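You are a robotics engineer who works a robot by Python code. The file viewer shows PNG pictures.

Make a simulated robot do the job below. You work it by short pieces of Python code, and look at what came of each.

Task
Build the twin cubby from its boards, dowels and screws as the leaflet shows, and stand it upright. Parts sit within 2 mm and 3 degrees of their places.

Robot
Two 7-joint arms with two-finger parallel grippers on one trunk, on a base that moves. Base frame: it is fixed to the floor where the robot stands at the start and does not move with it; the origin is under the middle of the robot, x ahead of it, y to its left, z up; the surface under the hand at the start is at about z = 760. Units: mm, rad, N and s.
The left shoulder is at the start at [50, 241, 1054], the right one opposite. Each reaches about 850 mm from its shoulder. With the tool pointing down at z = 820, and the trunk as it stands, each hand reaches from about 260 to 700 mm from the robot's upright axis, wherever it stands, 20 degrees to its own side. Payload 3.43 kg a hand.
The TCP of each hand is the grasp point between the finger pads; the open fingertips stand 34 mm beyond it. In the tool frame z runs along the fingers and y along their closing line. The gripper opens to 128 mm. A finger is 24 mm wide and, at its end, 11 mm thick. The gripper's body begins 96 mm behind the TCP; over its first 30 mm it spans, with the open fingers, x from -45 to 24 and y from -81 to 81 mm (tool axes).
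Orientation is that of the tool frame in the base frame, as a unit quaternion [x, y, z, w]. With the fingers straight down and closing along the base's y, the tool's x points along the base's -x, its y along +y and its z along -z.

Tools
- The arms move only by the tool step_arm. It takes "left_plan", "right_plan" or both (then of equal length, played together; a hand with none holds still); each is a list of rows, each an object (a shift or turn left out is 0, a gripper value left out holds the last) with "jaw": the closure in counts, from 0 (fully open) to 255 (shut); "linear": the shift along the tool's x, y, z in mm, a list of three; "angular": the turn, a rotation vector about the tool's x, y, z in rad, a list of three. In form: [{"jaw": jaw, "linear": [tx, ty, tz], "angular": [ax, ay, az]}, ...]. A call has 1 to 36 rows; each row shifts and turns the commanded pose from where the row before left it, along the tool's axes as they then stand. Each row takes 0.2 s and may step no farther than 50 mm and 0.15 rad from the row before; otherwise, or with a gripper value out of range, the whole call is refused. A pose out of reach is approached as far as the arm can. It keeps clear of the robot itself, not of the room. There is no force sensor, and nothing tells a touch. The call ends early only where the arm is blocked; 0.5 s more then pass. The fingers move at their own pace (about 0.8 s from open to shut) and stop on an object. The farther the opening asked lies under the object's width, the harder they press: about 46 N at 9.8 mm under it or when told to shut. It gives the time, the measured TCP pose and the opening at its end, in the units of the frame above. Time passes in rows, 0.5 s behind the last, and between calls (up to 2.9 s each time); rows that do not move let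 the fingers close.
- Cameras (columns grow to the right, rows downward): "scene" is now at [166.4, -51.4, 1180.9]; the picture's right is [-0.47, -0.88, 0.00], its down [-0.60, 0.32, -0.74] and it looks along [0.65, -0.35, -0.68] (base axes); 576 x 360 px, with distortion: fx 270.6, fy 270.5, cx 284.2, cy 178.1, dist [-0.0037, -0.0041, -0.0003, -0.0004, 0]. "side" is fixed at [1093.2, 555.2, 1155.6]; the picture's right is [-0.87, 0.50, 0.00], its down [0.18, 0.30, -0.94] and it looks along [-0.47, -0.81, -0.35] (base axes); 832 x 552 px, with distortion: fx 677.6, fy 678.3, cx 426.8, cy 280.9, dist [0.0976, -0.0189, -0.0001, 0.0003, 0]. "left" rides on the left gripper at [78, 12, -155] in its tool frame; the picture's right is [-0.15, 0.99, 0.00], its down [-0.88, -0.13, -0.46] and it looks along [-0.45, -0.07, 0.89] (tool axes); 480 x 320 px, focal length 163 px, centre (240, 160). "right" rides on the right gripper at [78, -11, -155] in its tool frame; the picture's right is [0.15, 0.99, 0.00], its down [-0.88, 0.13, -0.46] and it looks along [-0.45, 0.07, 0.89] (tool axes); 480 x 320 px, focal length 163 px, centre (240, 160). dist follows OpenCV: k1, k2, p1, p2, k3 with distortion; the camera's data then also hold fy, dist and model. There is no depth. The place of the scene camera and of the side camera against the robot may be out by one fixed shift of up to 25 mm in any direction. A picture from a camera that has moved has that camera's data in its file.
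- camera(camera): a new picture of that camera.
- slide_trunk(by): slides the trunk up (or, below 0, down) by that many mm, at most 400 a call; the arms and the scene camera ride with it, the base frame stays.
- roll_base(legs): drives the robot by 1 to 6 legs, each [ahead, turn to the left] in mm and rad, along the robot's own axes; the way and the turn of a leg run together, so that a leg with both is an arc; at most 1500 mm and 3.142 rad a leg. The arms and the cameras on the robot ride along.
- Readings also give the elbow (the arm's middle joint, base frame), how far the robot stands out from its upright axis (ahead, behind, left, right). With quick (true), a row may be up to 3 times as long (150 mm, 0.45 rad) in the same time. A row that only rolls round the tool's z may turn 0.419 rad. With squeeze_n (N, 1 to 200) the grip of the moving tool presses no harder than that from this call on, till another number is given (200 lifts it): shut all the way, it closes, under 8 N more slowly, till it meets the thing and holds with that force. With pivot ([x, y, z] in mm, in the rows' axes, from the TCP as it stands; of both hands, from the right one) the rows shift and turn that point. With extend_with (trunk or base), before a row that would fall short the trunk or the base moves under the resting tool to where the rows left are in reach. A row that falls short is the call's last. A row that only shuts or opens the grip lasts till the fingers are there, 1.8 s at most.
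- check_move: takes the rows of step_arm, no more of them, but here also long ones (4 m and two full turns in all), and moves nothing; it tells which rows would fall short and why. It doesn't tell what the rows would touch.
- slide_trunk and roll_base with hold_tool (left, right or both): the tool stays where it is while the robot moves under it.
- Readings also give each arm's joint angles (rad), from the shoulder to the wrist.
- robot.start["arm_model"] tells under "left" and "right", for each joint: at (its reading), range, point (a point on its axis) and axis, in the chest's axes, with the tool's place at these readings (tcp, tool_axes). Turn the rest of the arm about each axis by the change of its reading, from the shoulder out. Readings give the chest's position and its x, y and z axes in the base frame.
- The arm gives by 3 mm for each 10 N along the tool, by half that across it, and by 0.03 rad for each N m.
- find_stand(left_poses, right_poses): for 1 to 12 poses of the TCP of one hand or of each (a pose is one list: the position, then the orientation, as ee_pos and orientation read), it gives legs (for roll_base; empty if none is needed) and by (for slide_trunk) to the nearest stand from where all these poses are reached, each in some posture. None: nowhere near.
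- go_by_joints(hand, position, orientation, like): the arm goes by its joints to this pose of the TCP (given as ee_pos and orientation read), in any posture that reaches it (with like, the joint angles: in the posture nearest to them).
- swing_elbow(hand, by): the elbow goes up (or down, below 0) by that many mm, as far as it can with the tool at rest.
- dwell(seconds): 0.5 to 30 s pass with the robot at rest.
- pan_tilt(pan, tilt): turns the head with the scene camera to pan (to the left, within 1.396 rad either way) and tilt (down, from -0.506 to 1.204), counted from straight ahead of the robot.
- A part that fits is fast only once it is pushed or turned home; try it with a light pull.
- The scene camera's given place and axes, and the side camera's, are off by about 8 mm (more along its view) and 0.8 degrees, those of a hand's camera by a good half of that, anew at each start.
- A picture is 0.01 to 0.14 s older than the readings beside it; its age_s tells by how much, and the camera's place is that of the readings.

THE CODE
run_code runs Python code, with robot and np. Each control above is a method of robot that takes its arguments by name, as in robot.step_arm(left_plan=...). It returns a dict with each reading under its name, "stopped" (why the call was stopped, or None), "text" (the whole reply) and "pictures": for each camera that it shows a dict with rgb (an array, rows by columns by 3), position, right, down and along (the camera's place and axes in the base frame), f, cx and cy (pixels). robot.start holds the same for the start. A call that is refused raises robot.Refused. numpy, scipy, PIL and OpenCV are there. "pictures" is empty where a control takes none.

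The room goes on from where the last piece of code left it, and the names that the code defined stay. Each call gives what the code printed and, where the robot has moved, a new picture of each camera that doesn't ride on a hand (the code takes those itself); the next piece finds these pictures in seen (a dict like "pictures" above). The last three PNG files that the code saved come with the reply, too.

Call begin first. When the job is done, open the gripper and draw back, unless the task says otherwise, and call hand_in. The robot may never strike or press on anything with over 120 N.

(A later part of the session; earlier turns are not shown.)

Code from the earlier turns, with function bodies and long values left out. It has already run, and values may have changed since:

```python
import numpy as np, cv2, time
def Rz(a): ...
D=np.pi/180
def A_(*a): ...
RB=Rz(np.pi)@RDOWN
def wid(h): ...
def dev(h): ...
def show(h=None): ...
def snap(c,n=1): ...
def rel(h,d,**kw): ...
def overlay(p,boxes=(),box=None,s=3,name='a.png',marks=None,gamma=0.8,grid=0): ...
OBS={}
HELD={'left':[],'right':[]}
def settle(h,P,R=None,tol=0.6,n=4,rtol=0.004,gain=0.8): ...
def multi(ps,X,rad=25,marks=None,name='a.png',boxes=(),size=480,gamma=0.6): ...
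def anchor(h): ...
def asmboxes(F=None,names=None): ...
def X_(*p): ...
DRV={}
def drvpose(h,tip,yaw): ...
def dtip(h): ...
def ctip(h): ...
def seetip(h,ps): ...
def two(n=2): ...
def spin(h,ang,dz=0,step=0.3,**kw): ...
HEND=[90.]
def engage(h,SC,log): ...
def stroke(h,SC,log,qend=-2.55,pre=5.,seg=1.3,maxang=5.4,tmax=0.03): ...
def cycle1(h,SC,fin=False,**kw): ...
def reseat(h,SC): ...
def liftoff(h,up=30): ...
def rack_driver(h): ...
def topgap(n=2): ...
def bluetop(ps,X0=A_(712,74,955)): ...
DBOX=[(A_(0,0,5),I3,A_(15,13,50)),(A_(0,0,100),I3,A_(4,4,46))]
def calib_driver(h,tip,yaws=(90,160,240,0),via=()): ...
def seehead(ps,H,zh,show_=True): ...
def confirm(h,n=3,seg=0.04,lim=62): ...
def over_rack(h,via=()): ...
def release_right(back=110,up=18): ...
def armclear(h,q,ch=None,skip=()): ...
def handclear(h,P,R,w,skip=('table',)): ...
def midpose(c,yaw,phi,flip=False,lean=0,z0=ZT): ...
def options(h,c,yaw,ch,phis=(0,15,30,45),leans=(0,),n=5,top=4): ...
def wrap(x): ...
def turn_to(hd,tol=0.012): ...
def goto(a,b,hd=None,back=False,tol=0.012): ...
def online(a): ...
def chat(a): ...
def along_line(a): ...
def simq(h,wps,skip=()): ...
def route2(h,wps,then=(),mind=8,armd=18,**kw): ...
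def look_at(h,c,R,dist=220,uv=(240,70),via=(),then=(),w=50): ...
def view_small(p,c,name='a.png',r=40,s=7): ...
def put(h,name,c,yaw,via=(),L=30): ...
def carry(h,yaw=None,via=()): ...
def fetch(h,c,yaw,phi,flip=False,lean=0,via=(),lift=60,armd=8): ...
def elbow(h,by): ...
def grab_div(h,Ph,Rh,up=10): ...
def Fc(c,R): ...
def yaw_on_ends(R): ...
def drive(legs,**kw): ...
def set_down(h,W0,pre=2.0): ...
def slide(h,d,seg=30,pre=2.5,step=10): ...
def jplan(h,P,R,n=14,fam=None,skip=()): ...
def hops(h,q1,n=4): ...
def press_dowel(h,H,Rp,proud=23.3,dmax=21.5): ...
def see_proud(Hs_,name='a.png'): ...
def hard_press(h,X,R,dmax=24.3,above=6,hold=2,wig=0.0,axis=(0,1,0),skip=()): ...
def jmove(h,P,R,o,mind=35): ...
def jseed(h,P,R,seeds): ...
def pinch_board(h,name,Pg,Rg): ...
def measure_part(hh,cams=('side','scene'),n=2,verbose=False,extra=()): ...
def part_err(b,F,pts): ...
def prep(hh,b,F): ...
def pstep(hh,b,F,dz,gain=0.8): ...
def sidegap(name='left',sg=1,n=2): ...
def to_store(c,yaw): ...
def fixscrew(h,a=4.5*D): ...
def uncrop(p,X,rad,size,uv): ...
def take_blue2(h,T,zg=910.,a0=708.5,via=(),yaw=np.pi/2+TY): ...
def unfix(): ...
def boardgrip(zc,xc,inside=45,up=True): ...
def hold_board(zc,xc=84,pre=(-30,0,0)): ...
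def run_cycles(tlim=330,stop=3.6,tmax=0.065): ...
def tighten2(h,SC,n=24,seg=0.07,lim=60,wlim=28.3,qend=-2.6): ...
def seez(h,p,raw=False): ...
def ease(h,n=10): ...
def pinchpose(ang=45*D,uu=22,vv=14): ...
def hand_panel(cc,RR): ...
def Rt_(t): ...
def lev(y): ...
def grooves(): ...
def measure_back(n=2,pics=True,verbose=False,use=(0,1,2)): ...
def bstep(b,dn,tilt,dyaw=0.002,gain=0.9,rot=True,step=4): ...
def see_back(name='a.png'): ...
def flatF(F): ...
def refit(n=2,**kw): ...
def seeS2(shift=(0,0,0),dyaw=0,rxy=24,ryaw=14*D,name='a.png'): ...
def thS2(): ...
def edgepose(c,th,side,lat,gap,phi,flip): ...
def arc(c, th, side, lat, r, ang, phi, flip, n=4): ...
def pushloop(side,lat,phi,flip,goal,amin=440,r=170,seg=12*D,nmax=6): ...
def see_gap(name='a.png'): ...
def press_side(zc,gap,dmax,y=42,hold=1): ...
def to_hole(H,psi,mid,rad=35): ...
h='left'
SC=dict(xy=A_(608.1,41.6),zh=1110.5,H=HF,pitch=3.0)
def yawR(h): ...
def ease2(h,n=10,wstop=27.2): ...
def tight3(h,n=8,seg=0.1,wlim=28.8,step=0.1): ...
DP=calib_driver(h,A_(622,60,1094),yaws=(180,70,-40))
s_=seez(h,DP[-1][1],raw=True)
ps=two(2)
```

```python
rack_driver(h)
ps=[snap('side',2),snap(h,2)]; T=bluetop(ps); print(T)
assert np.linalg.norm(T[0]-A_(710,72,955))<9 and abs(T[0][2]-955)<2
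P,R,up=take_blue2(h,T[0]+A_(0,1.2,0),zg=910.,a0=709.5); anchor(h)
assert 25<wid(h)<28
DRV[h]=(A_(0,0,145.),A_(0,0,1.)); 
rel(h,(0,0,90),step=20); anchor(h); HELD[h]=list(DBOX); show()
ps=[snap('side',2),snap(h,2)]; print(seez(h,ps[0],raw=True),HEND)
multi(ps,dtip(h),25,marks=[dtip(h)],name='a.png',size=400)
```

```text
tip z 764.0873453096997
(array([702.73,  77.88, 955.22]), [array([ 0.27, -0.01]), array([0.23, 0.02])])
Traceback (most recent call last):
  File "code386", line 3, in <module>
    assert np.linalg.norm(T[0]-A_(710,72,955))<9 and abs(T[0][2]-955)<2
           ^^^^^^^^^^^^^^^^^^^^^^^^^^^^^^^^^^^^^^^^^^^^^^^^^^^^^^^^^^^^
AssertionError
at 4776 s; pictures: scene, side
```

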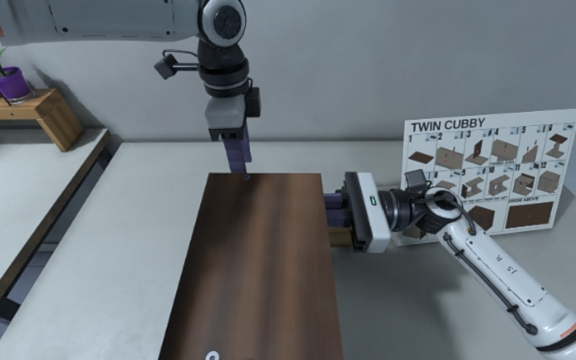

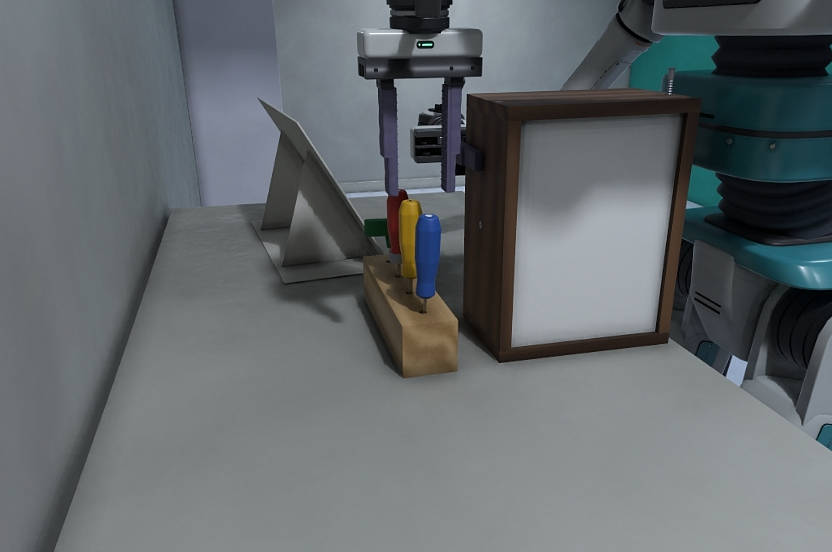

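```python
P,R,up=take_blue2(h,T[0]+A_(0,0.8,0),zg=910.,a0=708.5); anchor(h); print(up)
assert 25<wid(h)<28
DRV[h]=(A_(0,0,145.),A_(0,0,1.)); 
rel(h,up*90,step=20); anchor(h); HELD[h]=list(DBOX); show()
ps=[snap('side',2),snap(h,2)]; print(seez(h,ps[0],raw=True),HEND)
multi(ps,dtip(h),25,marks=[dtip(h)],name='a.png',size=400)
```

```text
w 26.7 (array([0.1 , 0.03, 0.2 ]), array([-0., -0., -0.]))
[-0.    0.04  1.  ]
left p [ 708.3   78.9 1000.8] x [-0.01  1.   -0.05] z [-0.   -0.05 -1.  ] w 26.7 q [ 1.9   0.29 -2.05  1.32  2.01 -1.26 -0.67] elb [ 512.  307. 1305.] dev [0. 0. 0.] [0. 0. 0.]mrad
right p [ 608.4  -16.6 1004.3] x [-0. -0.  1.] z [0. 1. 0.] w 16.0 q [ 0.41  0.53 -0.57  1.65 -1.    1.04 -1.4 ] elb [ 343. -392.  974.] dev [ 0.3 -0.3 -0.3] [ 3. -1. -3.]mrad
t 4786.6 base [173.56  -5.59  -0.  ] chestz 1218.6 stopped None
82.4752950668335 [86.28650438785553]
at 4787 s; pictures: scene, side, a.png
```

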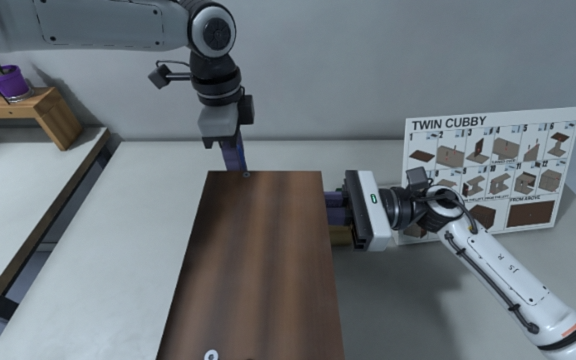

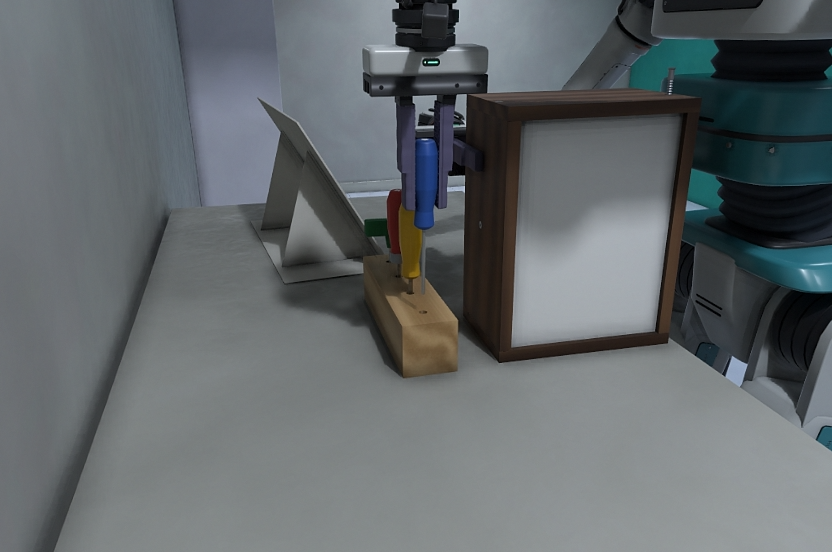

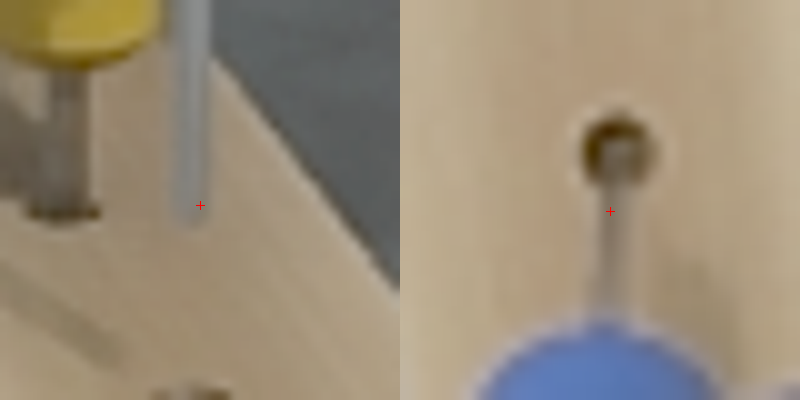

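```python
DRV[h]=(A_(0,0,145.5),A_(0,0,1.))
DP=calib_driver(h,A_(622,60,1094),yaws=(100,20,210),via=[(A_(709,85,1130),Rz(90*D)@RB),(A_(690,200,1200),Rz(90*D)@RB),(A_(660,180,1265),Rz(100*D)@RB),(A_(625,70,1265),Rz(100*D)@RB)])
s_=seez(h,DP[-1][1],raw=True); print(s_,HEND)
DRV[h]=(DRV[h][0]-DRV[h][1]*(s_-HEND[0]),DRV[h][1]); print(DRV)
anchor(h); rel(h,(0,0,45)); anchor(h)
release_right(back=125,up=0); show()
```

```text
driver [ 1.56  0.5   1.21  0.43  0.26 -0.3 ] res 0.22 [[0.3, 0.3, 0.3, 0.3, 0.6, 0.5, 0.3, 0.2], [-0.3, -0.3, -0.2, -0.2, 0.0, -0.1, -0.2, -0.1], [-0.0, 0.1, -0.1, -0.1, -0.1, -0.2, -0.5, -0.3]]
(array([  1.56,   0.5 , 145.5 ]), array([0.01, 0.  , 1.  ]))
86.86531066894531 [86.28650438785553]
{'left': (array([  1.55,   0.49, 144.92]), array([0.01, 0.  , 1.  ]))}
left p [ 623.6   59.1 1284.9] x [-0.87 -0.5   0.  ] z [-0.01  0.   -1.  ] w 26.7 q [ 2.47  0.18 -2.02  1.15  2.46 -1.75  1.38] elb [ 420.  273. 1455.] dev [0.1 0.6 0.1] [ 0. -0.  4.]mrad
right p [ 608.  -143.3 1003.4] x [0. 0. 1.] z [-0.01  1.    0.  ] w 50.0 q [ 0.34  0.72 -0.39  1.55 -0.8   1.31 -1.52] elb [ 317. -446. 1003.] dev [0. 0. 0.] [0. 0. 0.]mrad
t 4803.9 base [173.65  -5.56  -0.  ] chestz 1219.8 stopped None
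at 4804 s; pictures: scene, side
```

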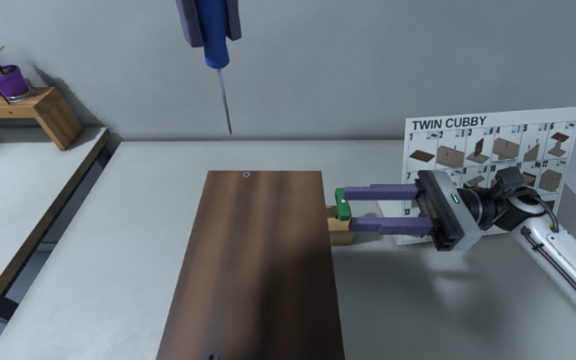

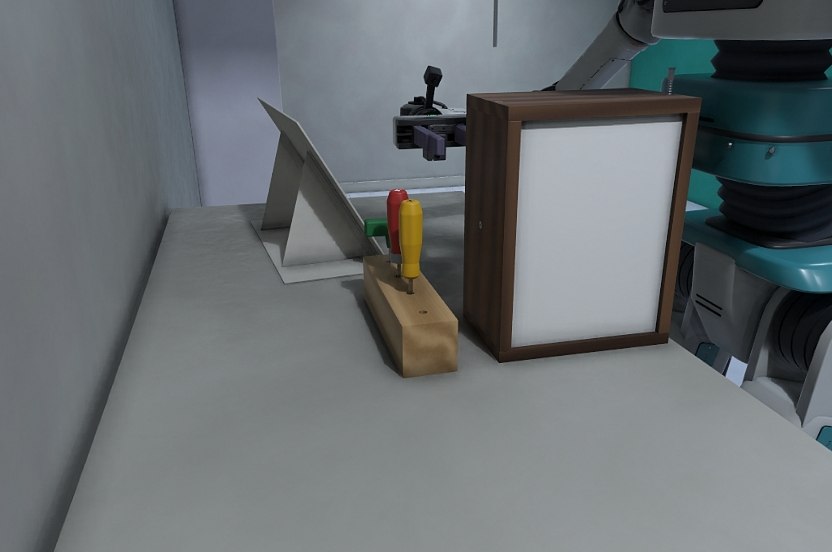

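```python
drive([[-190,0]]); anchor('left'); anchor('right'); show()
ps=refit(); HN=X_(-160,-25,232); print(HN)
overlay(ps[0],boxes=asmboxes() if isinstance(asmboxes(),list) else list(asmboxes().values()),box=(440,60,720,380),s=3,name='a.png')
```

```text
base [-15.4  -5.8  -0. ] 
left p [ 431.8   60.5 1286.7] x [-0.87 -0.5  -0.  ] z [-0.  0. -1.] w 26.7 q [ 2.47  0.18 -2.02  1.16  2.46 -1.74  1.38] elb [ 230.  276. 1454.] dev [0. 0. 0.] [0. 0. 0.]mrad
right p [ 416.  -140.2 1004.3] x [-0. -0.  1.] z [-0.01  1.    0.  ] w 50.0 q [ 0.34  0.72 -0.39  1.55 -0.8   1.31 -1.52] elb [ 126. -445. 1000.] dev [0. 0. 0.] [0. 0. 0.]mrad
t 4805.8 base [-15.4  -5.8  -0. ] chestz 1220.4 stopped None
fitasm n [388, 295] med 0.12 inl 0.99 dx [ 0.4  0.3 -0.3]
centre [495.9  19.  919.5] yaw -0.12
[ 383.97   44.2  1079.5 ]
at 4806 s; pictures: scene, side, a.png
```

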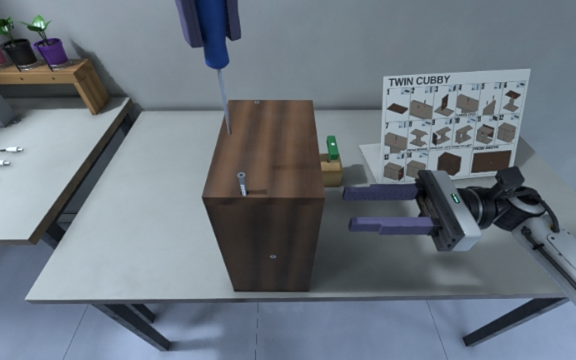

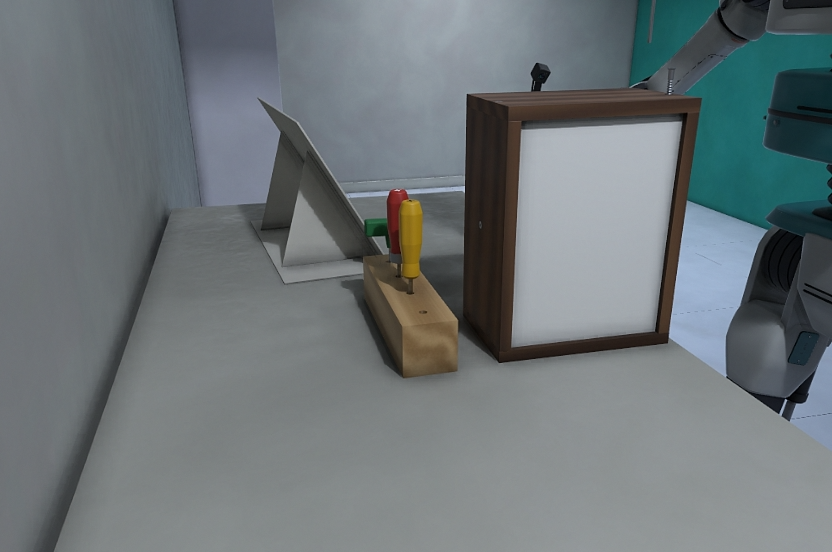

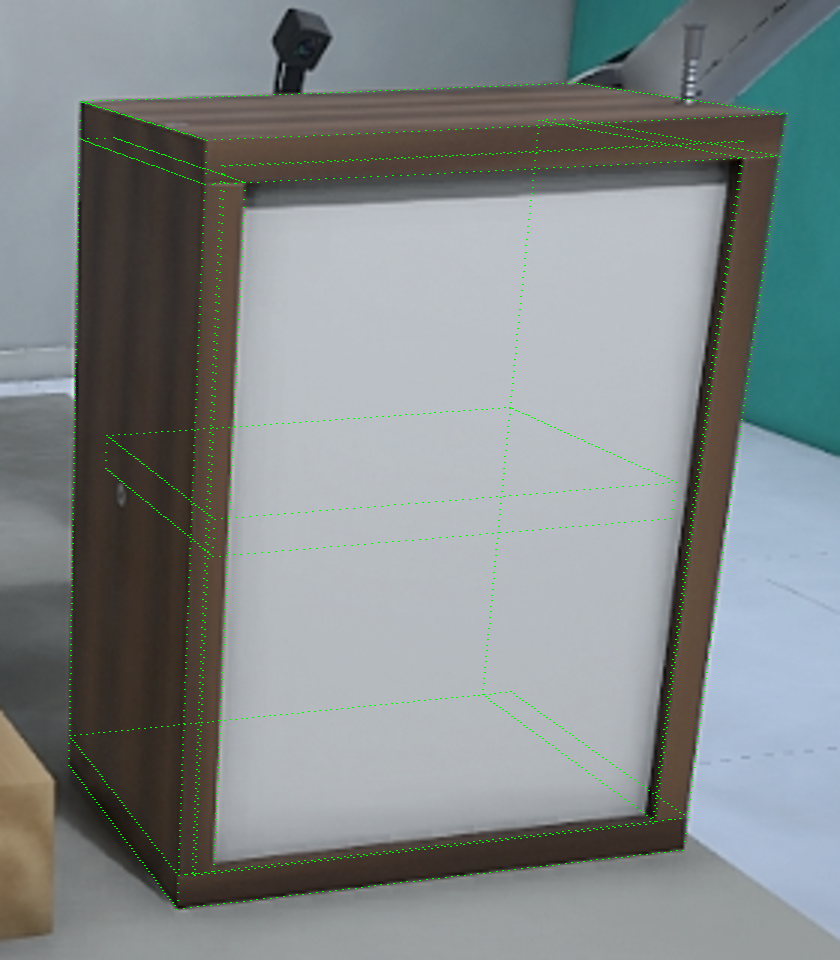

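```python
hold_board(232,xc=-84,pre=(0,0,0)); elbow('right',-45); anchor('right'); show()
ps=refit(); HN=X_(-160,-25,232); X=seehead(ps,HN,HN[2]+31)
```

```text
arm (86, 'wrist', 'asm_top') now (195, 'wrist', 'table') q [ 0.21  0.78 -0.35  1.7  -0.79  1.24 -1.52]
w 15.6
elbow [ 104. -336.  931.] [ 0.19  0.31 -0.26  1.77 -1.31  1.28 -1.26] 
left p [ 431.    60.6 1286.6] x [-0.87 -0.5  -0.  ] z [-0.  0. -1.] w 26.7 q [ 2.47  0.18 -2.02  1.16  2.46 -1.74  1.38] elb [ 232.  273. 1453.] dev [-0.8  0.1 -0.1] [0. 0. 0.]mrad
right p [ 383.9  -16.4 1001.9] x [-0.  0.  1.] z [ 0.  1. -0.] w 15.7 q [ 0.19  0.31 -0.26  1.77 -1.31  1.28 -1.26] elb [ 104. -336.  931.] dev [0. 0. 0.] [0. 0. 0.]mrad
t 4814.0 base [-17.33  -8.12  -0.  ] chestz 1220.2 stopped None
fitasm n [388, 265] med 0.12 inl 0.99 dx [ 0.2 -0.1  0.1]
centre [496.1  18.9 919.5] yaw -0.04
head [ 385.7   44.9 1110.5] scene only [ 385.7   44.9 1110.5] off hole [ 1.6  1.  31. ]
at 4814 s; pictures: scene, side, b.png
```

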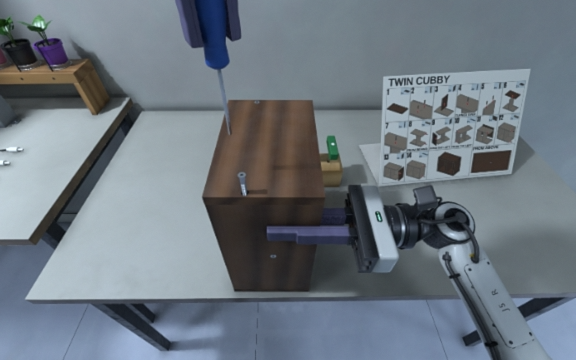

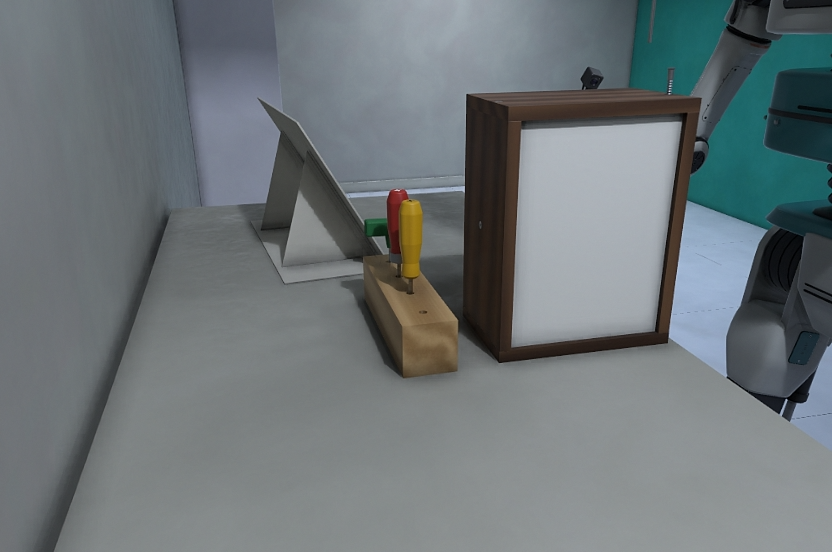

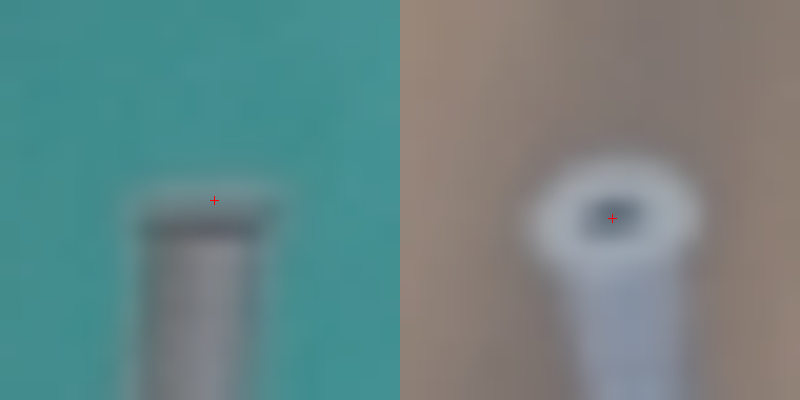

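```python
h='left'; OBS.pop('screwN'); anchor(h)
SC=dict(xy=A_(385.9,44.8),zh=1110.5,H=HN,pitch=3.0); log=[]
P,R=drvpose(h,A_(*SC['xy'],SC['zh']+9),250*D)
route2(h,[(P+[0,0,15],R),(P,R)],mind=5); settle(h,P,R); anchor(h); show()
ps=two(2); print(dtip(h), seetip(h,ps), seez(h,ps[0],raw=True))
multi(ps,A_(*SC['xy'],SC['zh']),22,name='a.png',size=400,marks=[A_(*SC['xy'],SC['zh']),dtip(h)])
```

```text
arm (316, 'wrist', 'asm_right') now (318, 'wrist', 'asm_right') q [ 2.54  0.22 -2.02  1.4   2.51 -1.63  2.2 ]
left p [ 385.9   43.7 1264.1] x [-0.34 -0.94 -0.01] z [ 0.    0.01 -1.  ] w 26.7 q [ 2.52  0.22 -1.99  1.4   2.48 -1.64  2.23] elb [ 217.  287. 1467.] dev [0. 0. 0.] [0. 0. 0.]mrad
right p [ 383.9  -16.2 1002. ] x [0. 0. 1.] z [ 0.  1. -0.] w 15.7 q [ 0.19  0.31 -0.26  1.78 -1.31  1.27 -1.25] elb [ 106. -335.  934.] dev [0.  0.2 0.1] [-1.  1.  1.]mrad
t 4818.5 base [-17.36  -8.03  -0.  ] chestz 1219.7 stopped None
[ 385.17   43.87 1119.17] [ 386.52   45.46 1119.17] nan
at 4819 s; pictures: scene, side, a.png
```

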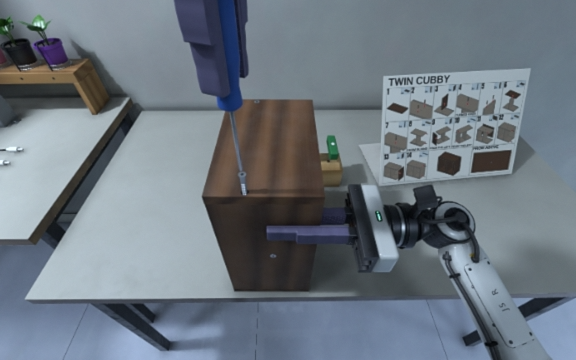

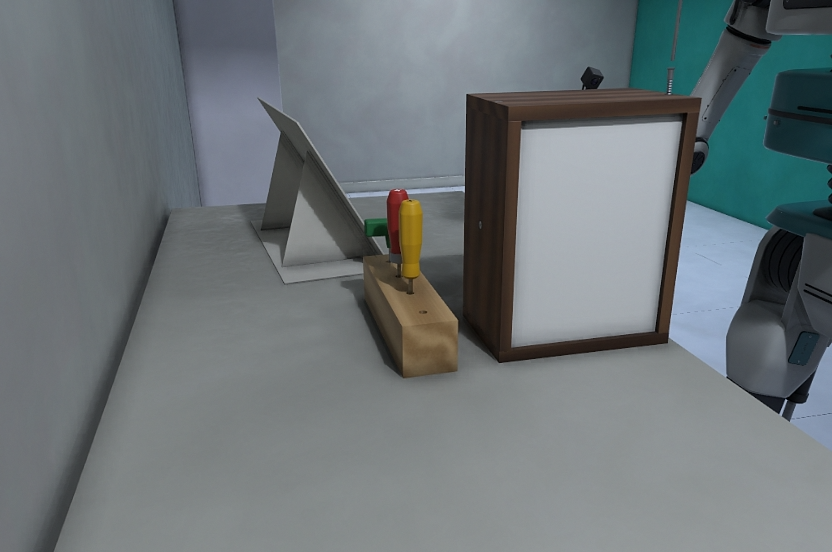

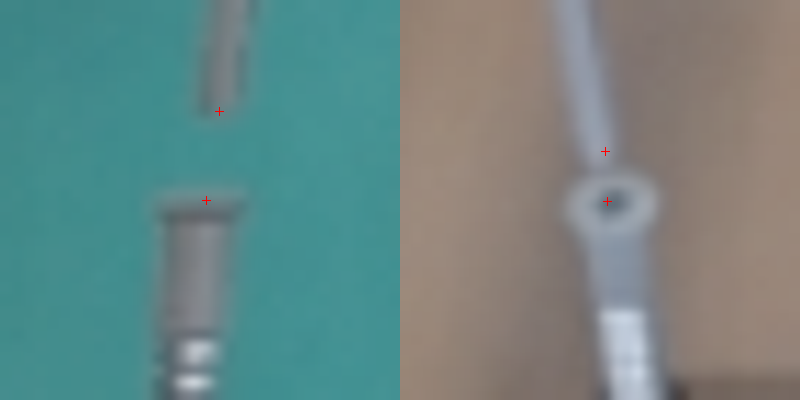

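```python
SC['xy']=A_(386.1,44.4)
ok,z=engage(h,SC,log); print(ok,z,log); show()
ps=two(2); multi(ps,A_(*SC['xy'],SC['zh']),22,name='a.png',size=400,marks=[A_(*SC['xy'],SC['zh']),dtip(h)])
if ok:
    log=[]; r_=stroke(h,SC,log,tmax=0.065); print(r_,log); show()
    ps=two(2); print(dtip(h), seetip(h,ps))
    multi(ps,A_(*SC['xy'],SC['zh']),22,name='b.png',size=400,marks=[A_(*SC['xy'],SC['zh']),dtip(h)])
```

```text
True -2.029032381893785 ['e[-0.2  0.3] z-2.0', 'tries 0 z-2.0']
left p [ 384.7   43.3 1253.4] x [-0.34 -0.94 -0.01] z [ 0.    0.01 -1.  ] w 26.7 q [ 2.52  0.23 -1.99  1.44  2.47 -1.61  2.25] elb [ 217.  291. 1462.] dev [-0.   0.2  2.5] [ 1. -1.  3.]mrad
right p [ 383.9  -16.2 1002.1] x [0. 0. 1.] z [ 0.  1. -0.] w 15.7 q [ 0.19  0.31 -0.26  1.78 -1.31  1.27 -1.25] elb [ 106. -335.  934.] dev [0.  0.2 0.2] [-2.  2. -0.]mrad
t 4820.6 base [-17.26  -8.    -0.  ] chestz 1219.8 stopped None
(np.float64(5.01), np.float64(1105.7740609845855), np.float64(1104.972520808595), array([ 386.03,   43.75, 1105.77])) ['turn 287 sink 0.8 tq [4, 3, 9, 4]']
left p [ 383.1   44.  1249.9] x [ 0.8 -0.6 -0. ] z [-0.    0.01 -1.  ] w 26.7 q [ 2.16  0.3  -1.49  1.45  2.12 -1.87 -2.52] elb [ 282.  312. 1389.] dev [-1.8  1.   5.4] [ -4. -13.   4.]mrad
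right p [ 383.9  -16.1 1002. ] x [-0.  0.  1.] z [-0.  1. -0.] w 15.7 q [ 0.19  0.31 -0.26  1.77 -1.31  1.27 -1.26] elb [ 104. -334.  934.] dev [0.  0.3 0.1] [-0.  0.  4.]mrad
t 4832.0 base [-17.36  -8.03  -0.  ] chestz 1220.6 stopped None
[ 383.95   43.56 1104.97] [ 383.92   43.79 1104.97]
at 4832 s; pictures: scene, side, a.png, b.png
```

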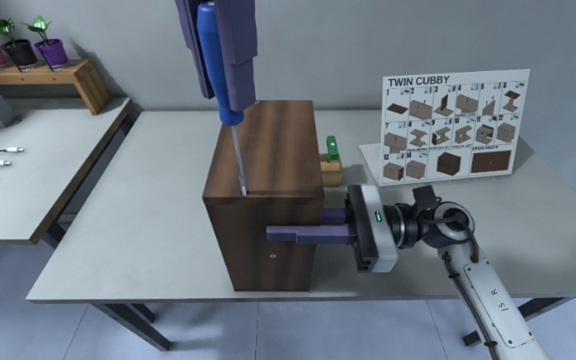

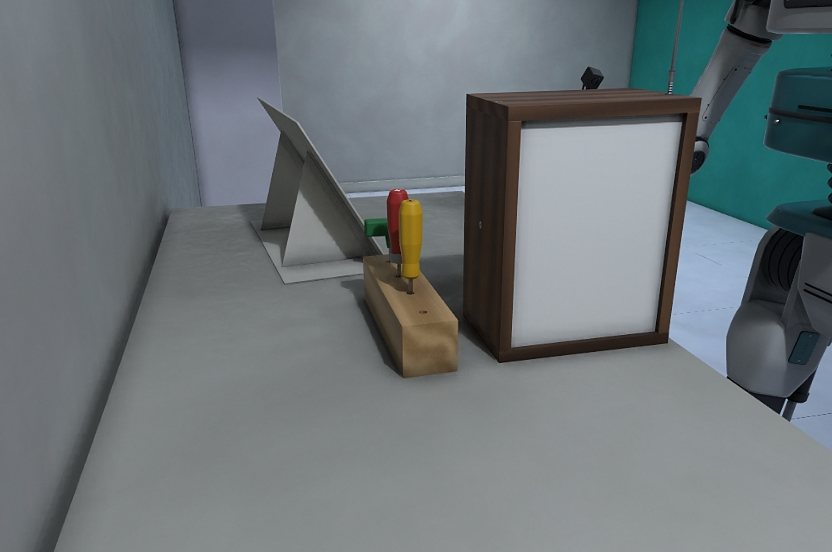

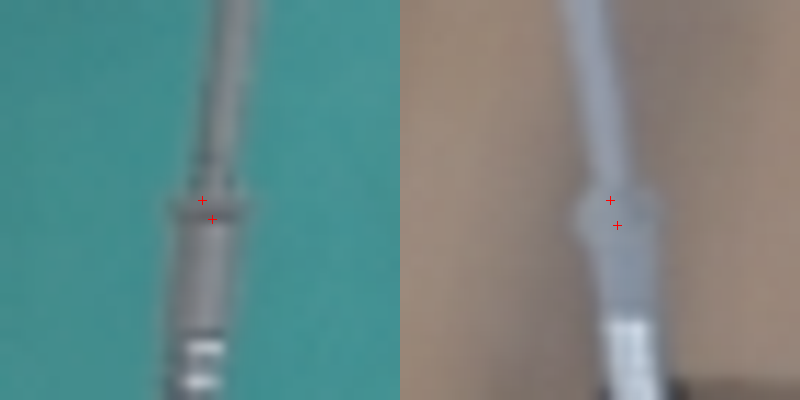

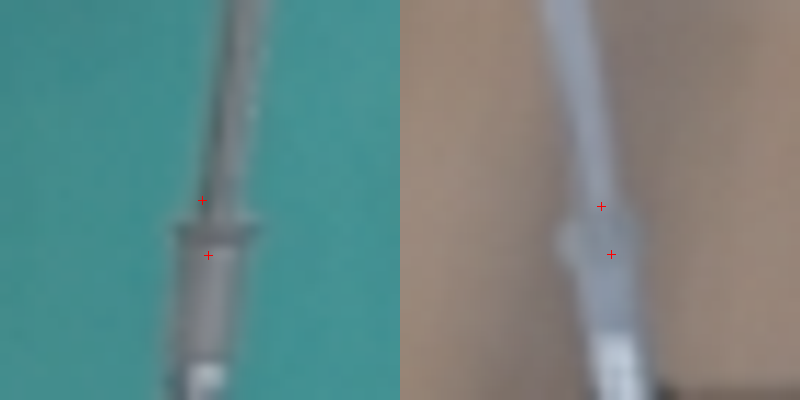

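```python
SC['zh']=float(r_[2])+2.6+0.3; SC['xy']=seetip(h,two(2))[:2]; print(SC)
run_cycles(tlim=290,stop=3.0,tmax=0.065)
```

```text
{'xy': array([383.88,  43.77]), 'zh': 1107.8725208085948, 'H': array([ 384.11,   43.94, 1079.5 ]), 'pitch': 3.0, 'off': np.float64(-0.9434351517295454)}
dev jump left [-1.5  0.9  5.4] [ 0.4  1.4 -1.5] rows 4
['e[-0.1 -0.1] z-2.6', 'tries 0 z-2.6', 'turn 243 sink 1.5 tq [15, 7, 10, 6]'] head 26.9 [383.8  43.8]
dev jump left [-0.3  0.7  4.8] [-0.6  0.6 -1.8] rows 4
['e[0.4 0.1] z0.1', 'tries 2 z-2.7', 'turn 223 sink 1.0 tq [17, 15, 13]'] head 25.4 [384.5  44.8]
dev jump left [-3.4 -2.2  6.7] [-0.1 -3.8 -3.2] rows 4
['e[ 0.1 -0.4] z-2.5', 'tries 0 z-2.5', 'turn 244 sink 2.6 tq [12, 10, 14, 15]'] head 21.8 [384.4  44.8]
['e[ 0.4 -0.1] z-0.6', 'tries 2 z-2.1', 'turn 223 sink 2.1 tq [22, 17, 19]'] head 20.2 [384.5  45.2]
real 321
left p [ 383.7   44.5 1242. ] x [ 0.81 -0.59 -0.01] z [-0.01  0.   -1.  ] w 26.7 q [ 2.14  0.3  -1.49  1.47  2.11 -1.87 -2.5 ] elb [ 287.  309. 1383.] dev [-0.7  0.4  6.1] [-7.  2. 19.]mrad
right p [ 384.   -15.6 1002. ] x [-0.  0.  1.] z [ 0.  1. -0.] w 15.7 q [ 0.19  0.31 -0.26  1.78 -1.31  1.27 -1.25] elb [ 103. -334.  934.] dev [0.1 0.8 0.1] [0. 0. 0.]mrad
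t 4923.4 base [-17.36  -8.03  -0.  ] chestz 1220.7 stopped None
at 4923 s; pictures: scene, side, b.png
```

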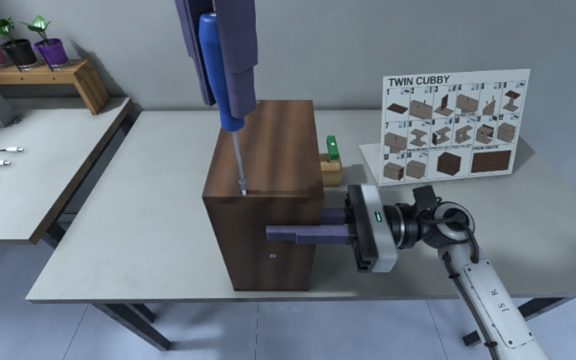

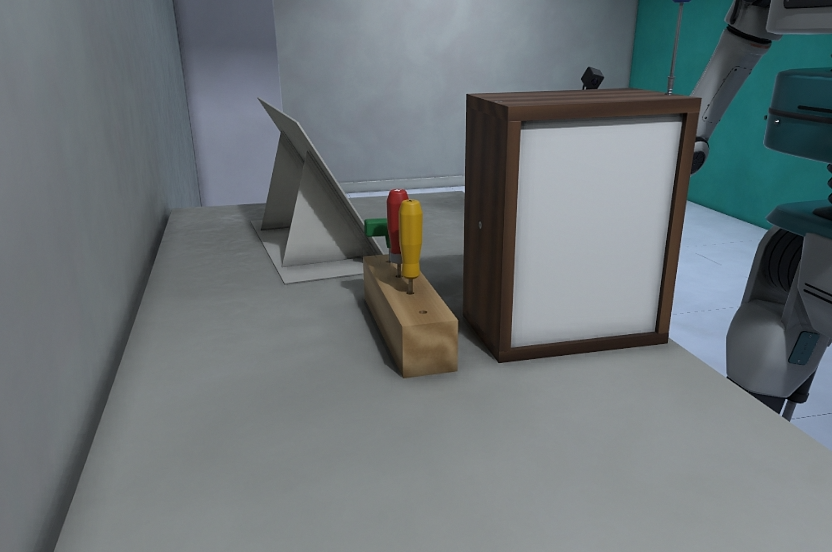

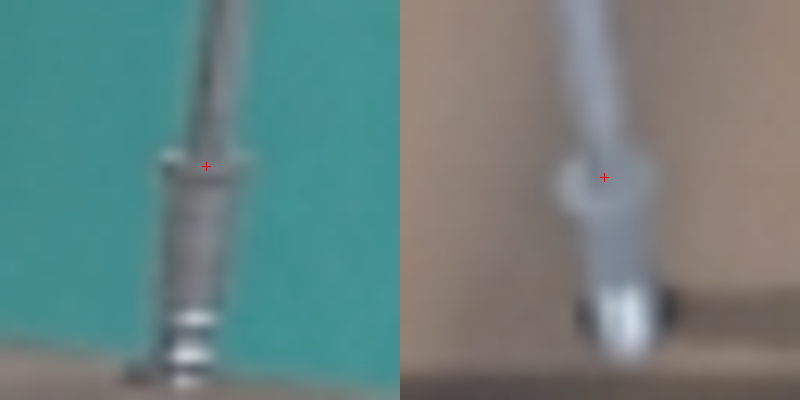

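```python
run_cycles(tlim=290,stop=3.0,tmax=0.065)
```

```text
dev jump left [-1.2  0.9  7.9] [ 1.9  1.8 -2. ] rows 4
['e[ 0.  -0.5] z-0.1', 'tries 2 z-2.0', 'turn 223 sink 1.8 tq [16, 19, 16]'] head 19.1 [384.8  45.4]
dev jump left [0.4 0.8 5.8] [ 0.7 -0.4 -1. ] rows 4
['e[-0.1  0.6] z-0.8', 'tries 5 z-1.6', 'turn 263 sink 3.9 tq [22, 25, 22, 19]'] head 16.3 [384.9  45.8]
dev jump left [-1.4 -0.3  3.4] [ 0.2 -0.4 -3.4] rows 4
['e[-0.2  0.4] z-0.5', 'tries 2 z-2.7', 'turn 223 sink 1.9 tq [13, 13, 20]'] head 14.4 [384.7  45.6]
real 321
left p [ 382.2   45.5 1236.6] x [ 0.82 -0.58 -0.01] z [-0.    0.01 -1.  ] w 26.7 q [ 2.13  0.31 -1.49  1.49  2.1  -1.86 -2.47] elb [ 286.  311. 1382.] dev [-2.6  1.7  5.9] [ 0. -2. 20.]mrad
right p [ 384.8  -15.3 1002.4] x [-0.  0.  1.] z [ 0.  1. -0.] w 15.7 q [ 0.19  0.31 -0.26  1.78 -1.31  1.27 -1.25] elb [ 105. -336.  933.] dev [0.9 1.1 0.5] [0. 0. 0.]mrad
t 5007.3 base [-17.36  -8.03  -0.  ] chestz 1219.0 stopped None
at 5007 s; pictures: scene, side, b.png
```

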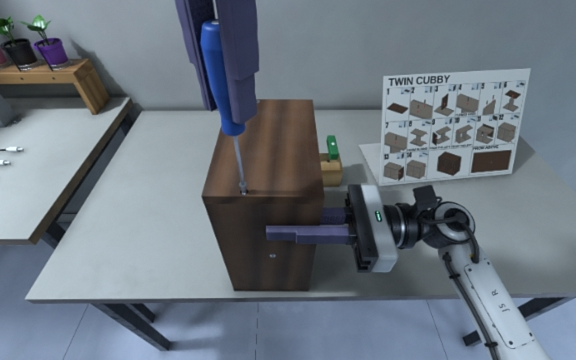

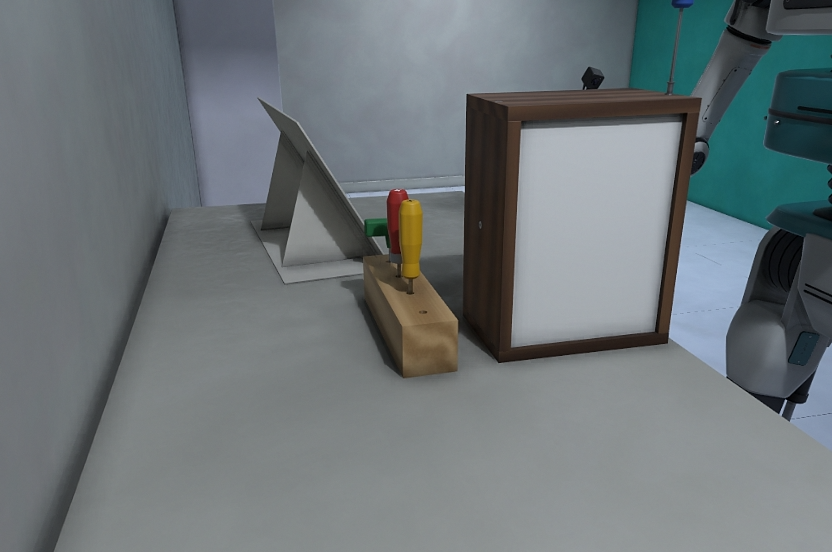

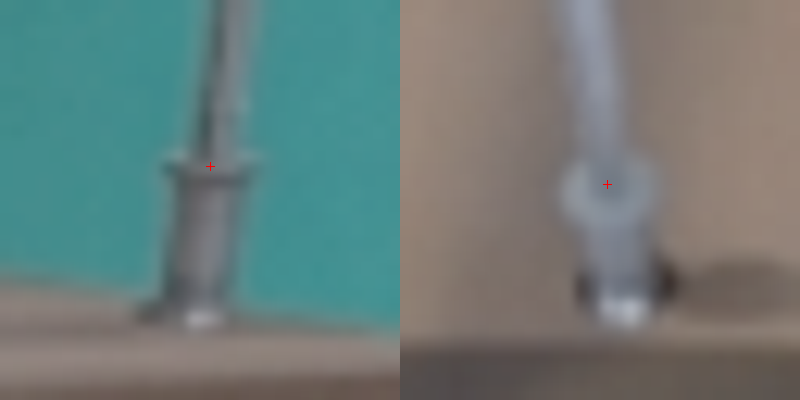

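```python
run_cycles(tlim=290,stop=3.0,tmax=0.065)
```

```text
dev jump left [-2.4  1.9  5.9] [-1.2  1.3 -0.6] rows 4
['e[-0.4  0.3] z-2.5', 'tries 0 z-2.5', 'turn 247 sink 2.1 tq [27, 23, 25, 29]'] head 12.2 [384.3  45.1]
dev jump left [-0.4  1.3  5.8] [ 0.6  1.  -0.6] rows 4
['e[-0.4  0. ] z-2.6', 'tries 0 z-2.6', 'turn 244 sink 1.9 tq [24, 29, 29, 28]'] head 10.4 [384.1  45. ]
dev jump left [-0.8 -1.3  5.1] [-0.1 -2.3 -1.6] rows 4
['e[-0.  -0.6] z-2.7', 'tries 0 z-2.7', 'turn 243 sink 1.9 tq [28, 31, 28, 31]'] head 8.4 [384.   44.8]
dev jump left [-1.5 -0.   5.1] [-1.2  1.6 -2. ] rows 4
['e[-0.4  0. ] z-2.6', 'tries 0 z-2.6', 'turn 244 sink 2.1 tq [39, 31, 37, 41]'] head 6.3 [384.1  45. ]
real 302
left p [ 383.7   44.9 1228.5] x [ 0.78 -0.63 -0.01] z [-0.01  0.01 -1.  ] w 26.7 q [ 2.09  0.31 -1.45  1.5   2.07 -1.87 -2.52] elb [ 291.  314. 1370.] dev [-0.7  0.2  5.8] [-5. -3. 41.]mrad
right p [ 384.8  -15.1 1002.5] x [-0.  0.  1.] z [ 0.01  1.   -0.  ] w 15.7 q [ 0.19  0.31 -0.26  1.78 -1.31  1.26 -1.25] elb [ 100. -336.  931.] dev [0.9 1.3 0.6] [-0. -0. -6.]mrad
t 5092.6 base [-17.36  -8.03  -0.  ] chestz 1217.5 stopped None
at 5093 s; pictures: scene, side, b.png
```

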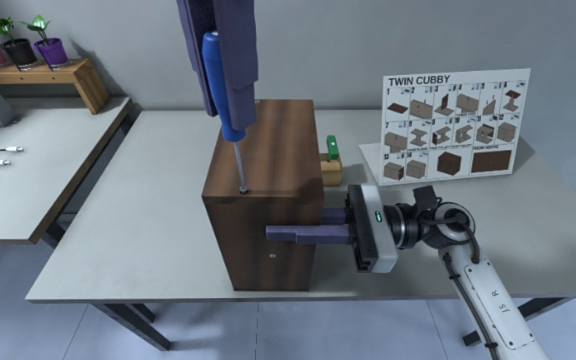

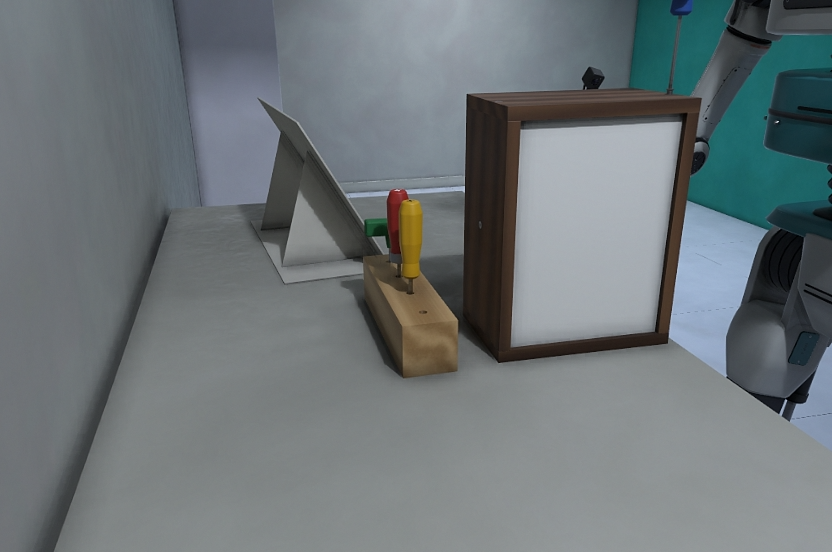

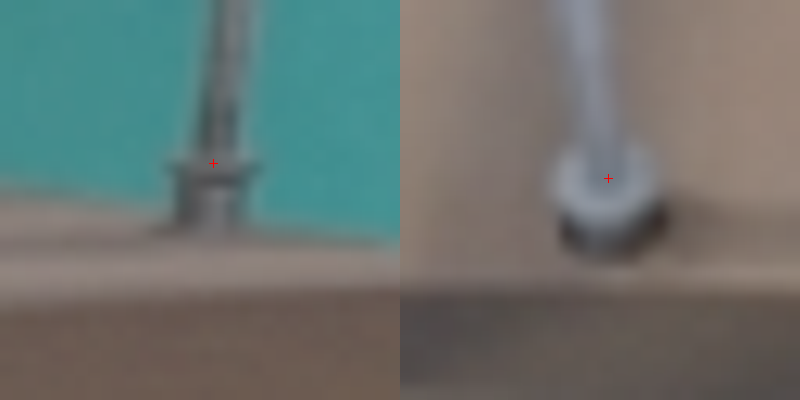

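```python
run_cycles(tlim=250,stop=3.0,tmax=0.065)
rem=SC['zh']-SC['H'][2]-0.6
cycle1(h,SC,tmax=0.055,maxang=min(4.0,rem/3*6.283)); show()
ps=two(2); multi(ps,A_(*SC['xy'],SC['zh']-2),20,name='c.png',size=400,marks=[A_(*SC['xy'],SC['zh'])]); print(SC)
```

```text
['e[-0.1 -0.2] z-2.3', 'tries 0 z-2.3', 'turn 245 sink 2.0 tq [39, 38, 37, 37]'] head 4.3 [384.   44.7]
['e[-0.6 -0.1] z-2.6', 'tries 0 z-2.6', 'turn 243 sink 1.9 tq [36, 35, 36, 37]'] head 2.3 [384.1  44.7]
real 143
left p [ 384.9   45.4 1224.2] x [ 0.78 -0.63 -0.01] z [-0.01  0.01 -1.  ] w 26.8 q [ 2.1   0.32 -1.48  1.51  2.08 -1.85 -2.54] elb [ 292.  312. 1374.] dev [1.3 1.3 5.1] [-5.  5. 37.]mrad
right p [ 384.7  -15.  1002.5] x [0. 0. 1.] z [ 0.01  1.   -0.  ] w 15.7 q [ 0.19  0.31 -0.26  1.78 -1.31  1.26 -1.25] elb [ 105. -333.  931.] dev [0.8 1.4 0.6] [ 1.  1. -5.]mrad
t 5134.0 base [-17.36  -8.03  -0.  ] chestz 1218.9 stopped None
dev jump left [-0.2  1.3  4. ] [ 1.9  0.7 -2. ] rows 4
['e[-0.4  0.1] z-2.6', 'tries 0 z-2.6', 'turn 206 sink 1.7 tq [39, 40, 45]'] head 0.6 [384.1  44.9]
left p [ 383.4   45.3 1223.5] x [ 1.   -0.03 -0.01] z [-0.01 -0.   -1.  ] w 26.8 q [ 2.12  0.33 -1.51  1.53  2.1  -1.81 -1.88] elb [ 288.  318. 1377.] dev [-1.3  0.1  4.6] [-5. -3. 45.]mrad
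right p [ 384.7  -15.  1002.5] x [0. 0. 1.] z [ 0.01  1.   -0.  ] w 15.7 q [ 0.18  0.31 -0.26  1.78 -1.31  1.26 -1.25] elb [ 105. -336.  931.] dev [0.8 1.4 0.6] [ 1.  1. -5.]mrad
t 5152.7 base [-17.36  -8.03  -0.  ] chestz 1219.9 stopped None
{'xy': array([384.12,  44.9 ]), 'zh': np.float64(1080.1189631402838), 'H': array([ 384.11,   43.94, 1079.5 ]), 'pitch': 3.0, 'off': np.float64(1.4617017966800177)}
at 5153 s; pictures: scene, side, b.png, c.png
```

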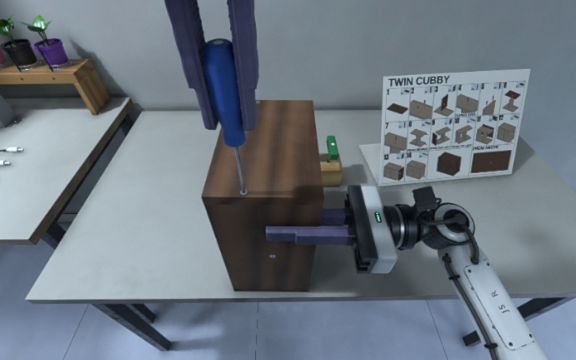

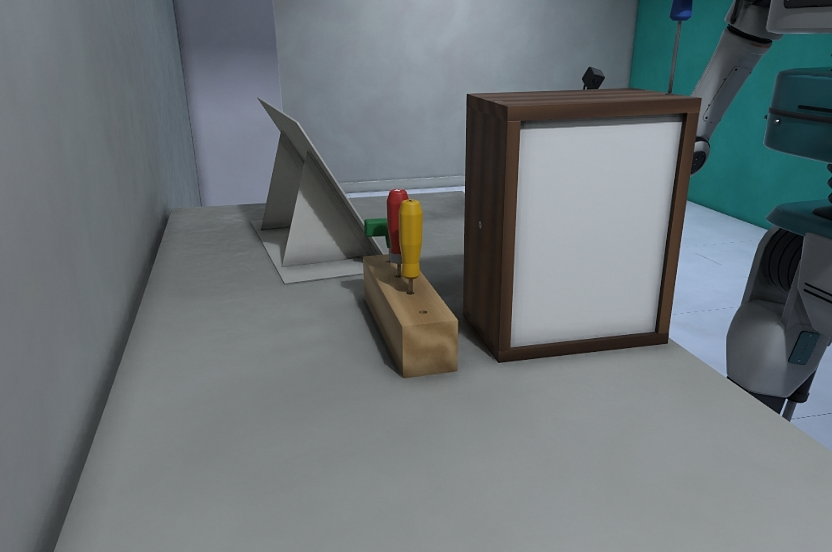

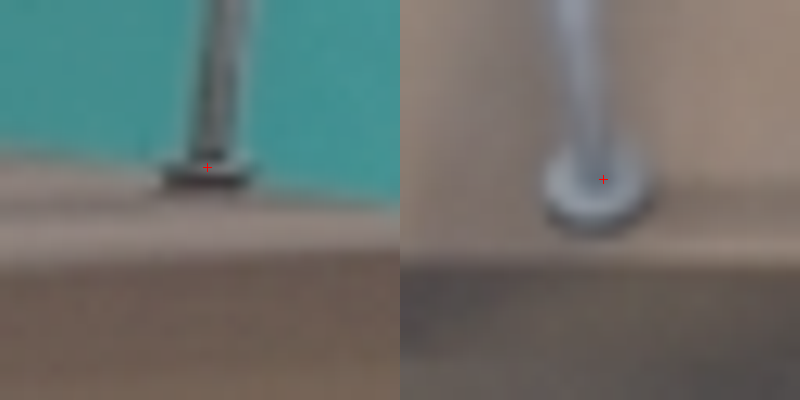

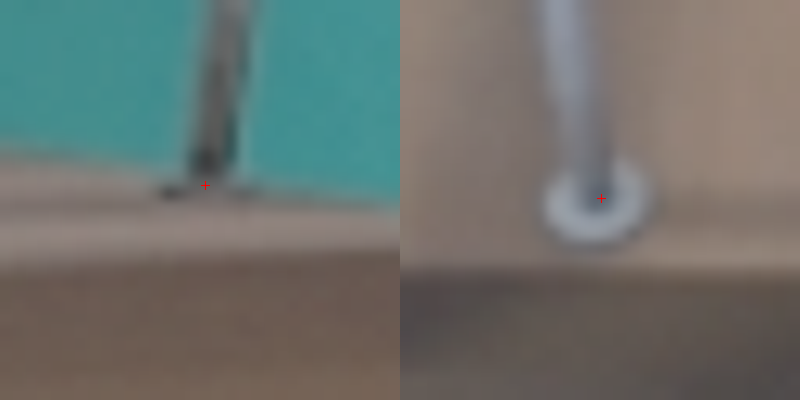

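```python
reseat(h,SC); print(SC)
dz=(SC['zh']-2.6-6+SC['off'])-ctip(h)[2]; print('dz',dz); assert -9<dz<2
rel(h,(0,0,dz)); print(dev(h))
done=tighten2(h,SC,n=16,seg=0.15,wlim=28.3,lim=66); show()
```

```text
dev jump left [-1.7 -0.7 -0.3] [-2.5  0.7  5.7] rows 3
['e[-0.1  0.3] z0.3', 'tries 2 z-2.8']
{'xy': array([384.12,  44.9 ]), 'zh': np.float64(1080.1189631402838), 'H': array([ 384.11,   43.94, 1079.5 ]), 'pitch': 3.0, 'off': np.float64(-0.12562963031359686)}
dz -5.000000000001137
(array([-2.43, -0.05,  4.88]), array([-0.01, -0.01,  0.04]))
[(42.0, 26.7, -6.0), (48.0, 26.7, -4.0), (42.0, 26.7, -4.0), (48.0, 26.7, -2.0, -0.34), (47.0, 26.7, -3.0), (41.0, 26.7, -7.0), (47.0, 26.7, -6.0), (44.0, 26.7, -4.0, -0.46), (41.0, 26.7, -6.0), (41.0, 26.7, -5.0), (38.0, 26.7, -3.0), (43.0, 26.7, -3.0, -0.87), (37.0, 26.7, -6.0), (48.0, 26.7, -5.0), (59.0, 27.0, -8.0), (51.0, 29.1, -10.0, -1.23)] head -0.76 True
left p [ 382.8   47.1 1221. ] x [ 0.03  1.   -0.01] z [ 0.   -0.01 -1.  ] w 29.1 q [ 2.09  0.34 -1.48  1.55  2.07 -1.82 -0.3 ] elb [ 293.  323. 1370.] dev [-1.8  0.9  5.8] [-1. -6. 51.]mrad
right p [ 384.7  -15.  1002.5] x [0. 0. 1.] z [ 0.01  1.   -0.  ] w 15.7 q [ 0.18  0.31 -0.26  1.78 -1.31  1.26 -1.25] elb [ 105. -336.  933.] dev [0.8 1.4 0.6] [  2.   0. -10.]mrad
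t 5179.5 base [-17.26  -8.    -0.  ] chestz 1218.1 stopped None
at 5179 s; pictures: scene, side
```

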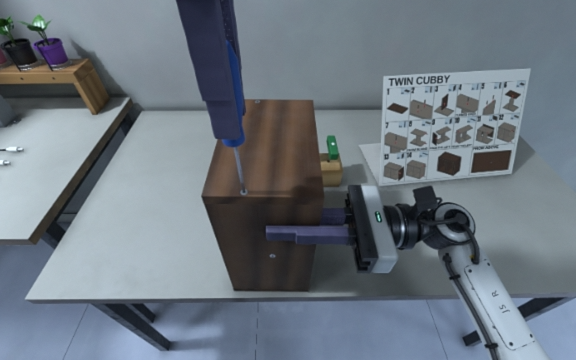

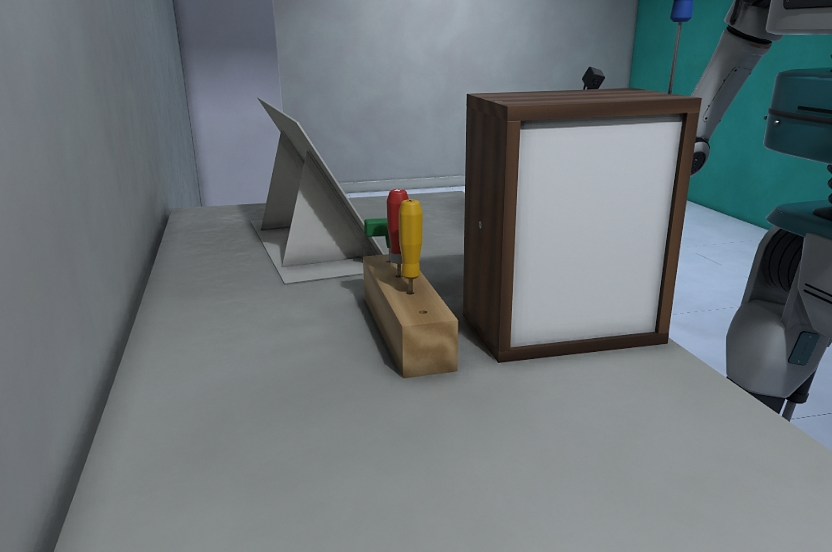

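```python
print(yawR(h),wid(h)); ease2(h,wstop=27.1); tight3(h,n=4,seg=0.09,wlim=28.0)
ease2(h,wstop=27.0); spin(h,-0.02); liftoff(h,up=20); anchor(h); show()
ps=two(2); multi(ps,A_(*SC['xy'],SC['zh']+6),22,name='c.png',size=400,marks=[dtip(h)])
```

```text
1.5379926014137522 29.1
ease [(1.546, 9.0, 29.1), (1.58, -7.0, 29.1), (1.634, -3.0, 29.1), (1.675, -12.0, 28.7), (1.714, -22.0, 28.3)] [ 0.6 -1.9] (array([-1.46, -0.3 ,  5.22]), array([-0.  , -0.01, -0.02])) 28.4
turn [(1.649, 2.0, 28.4)] head -0.57 (array([-1.31, -0.14,  5.22]), array([-0.  , -0.01,  0.  ]))
ease [(1.689, -8.0, 28.4), (1.733, -14.0, 28.2)] [-0.5 -1.4] (array([-1.65,  0.75,  6.02]), array([-0.  , -0.01, -0.01])) 28.1
dev jump left [-1.1 -0.8  5.9] [-1.5 -1.2 -1.5] rows 3
left p [ 383.3   44.2 1244.2] x [-0.19  0.98 -0.01] z [-0.   -0.01 -1.  ] w 27.7 q [ 2.16  0.31 -1.5   1.48  2.13 -1.84 -0.11] elb [ 283.  312. 1387.] dev [0. 0. 0.] [0. 0. 0.]mrad
right p [ 384.7  -15.  1002.5] x [-0.  0.  1.] z [ 0.01  1.   -0.  ] w 15.7 q [ 0.18  0.31 -0.26  1.78 -1.31  1.26 -1.25] elb [ 103. -337.  931.] dev [0.8 1.4 0.6] [  0.  -0. -10.]mrad
t 5187.0 base [-17.36  -8.03  -0.  ] chestz 1219.2 stopped None
at 5187 s; pictures: scene, side, c.png
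```

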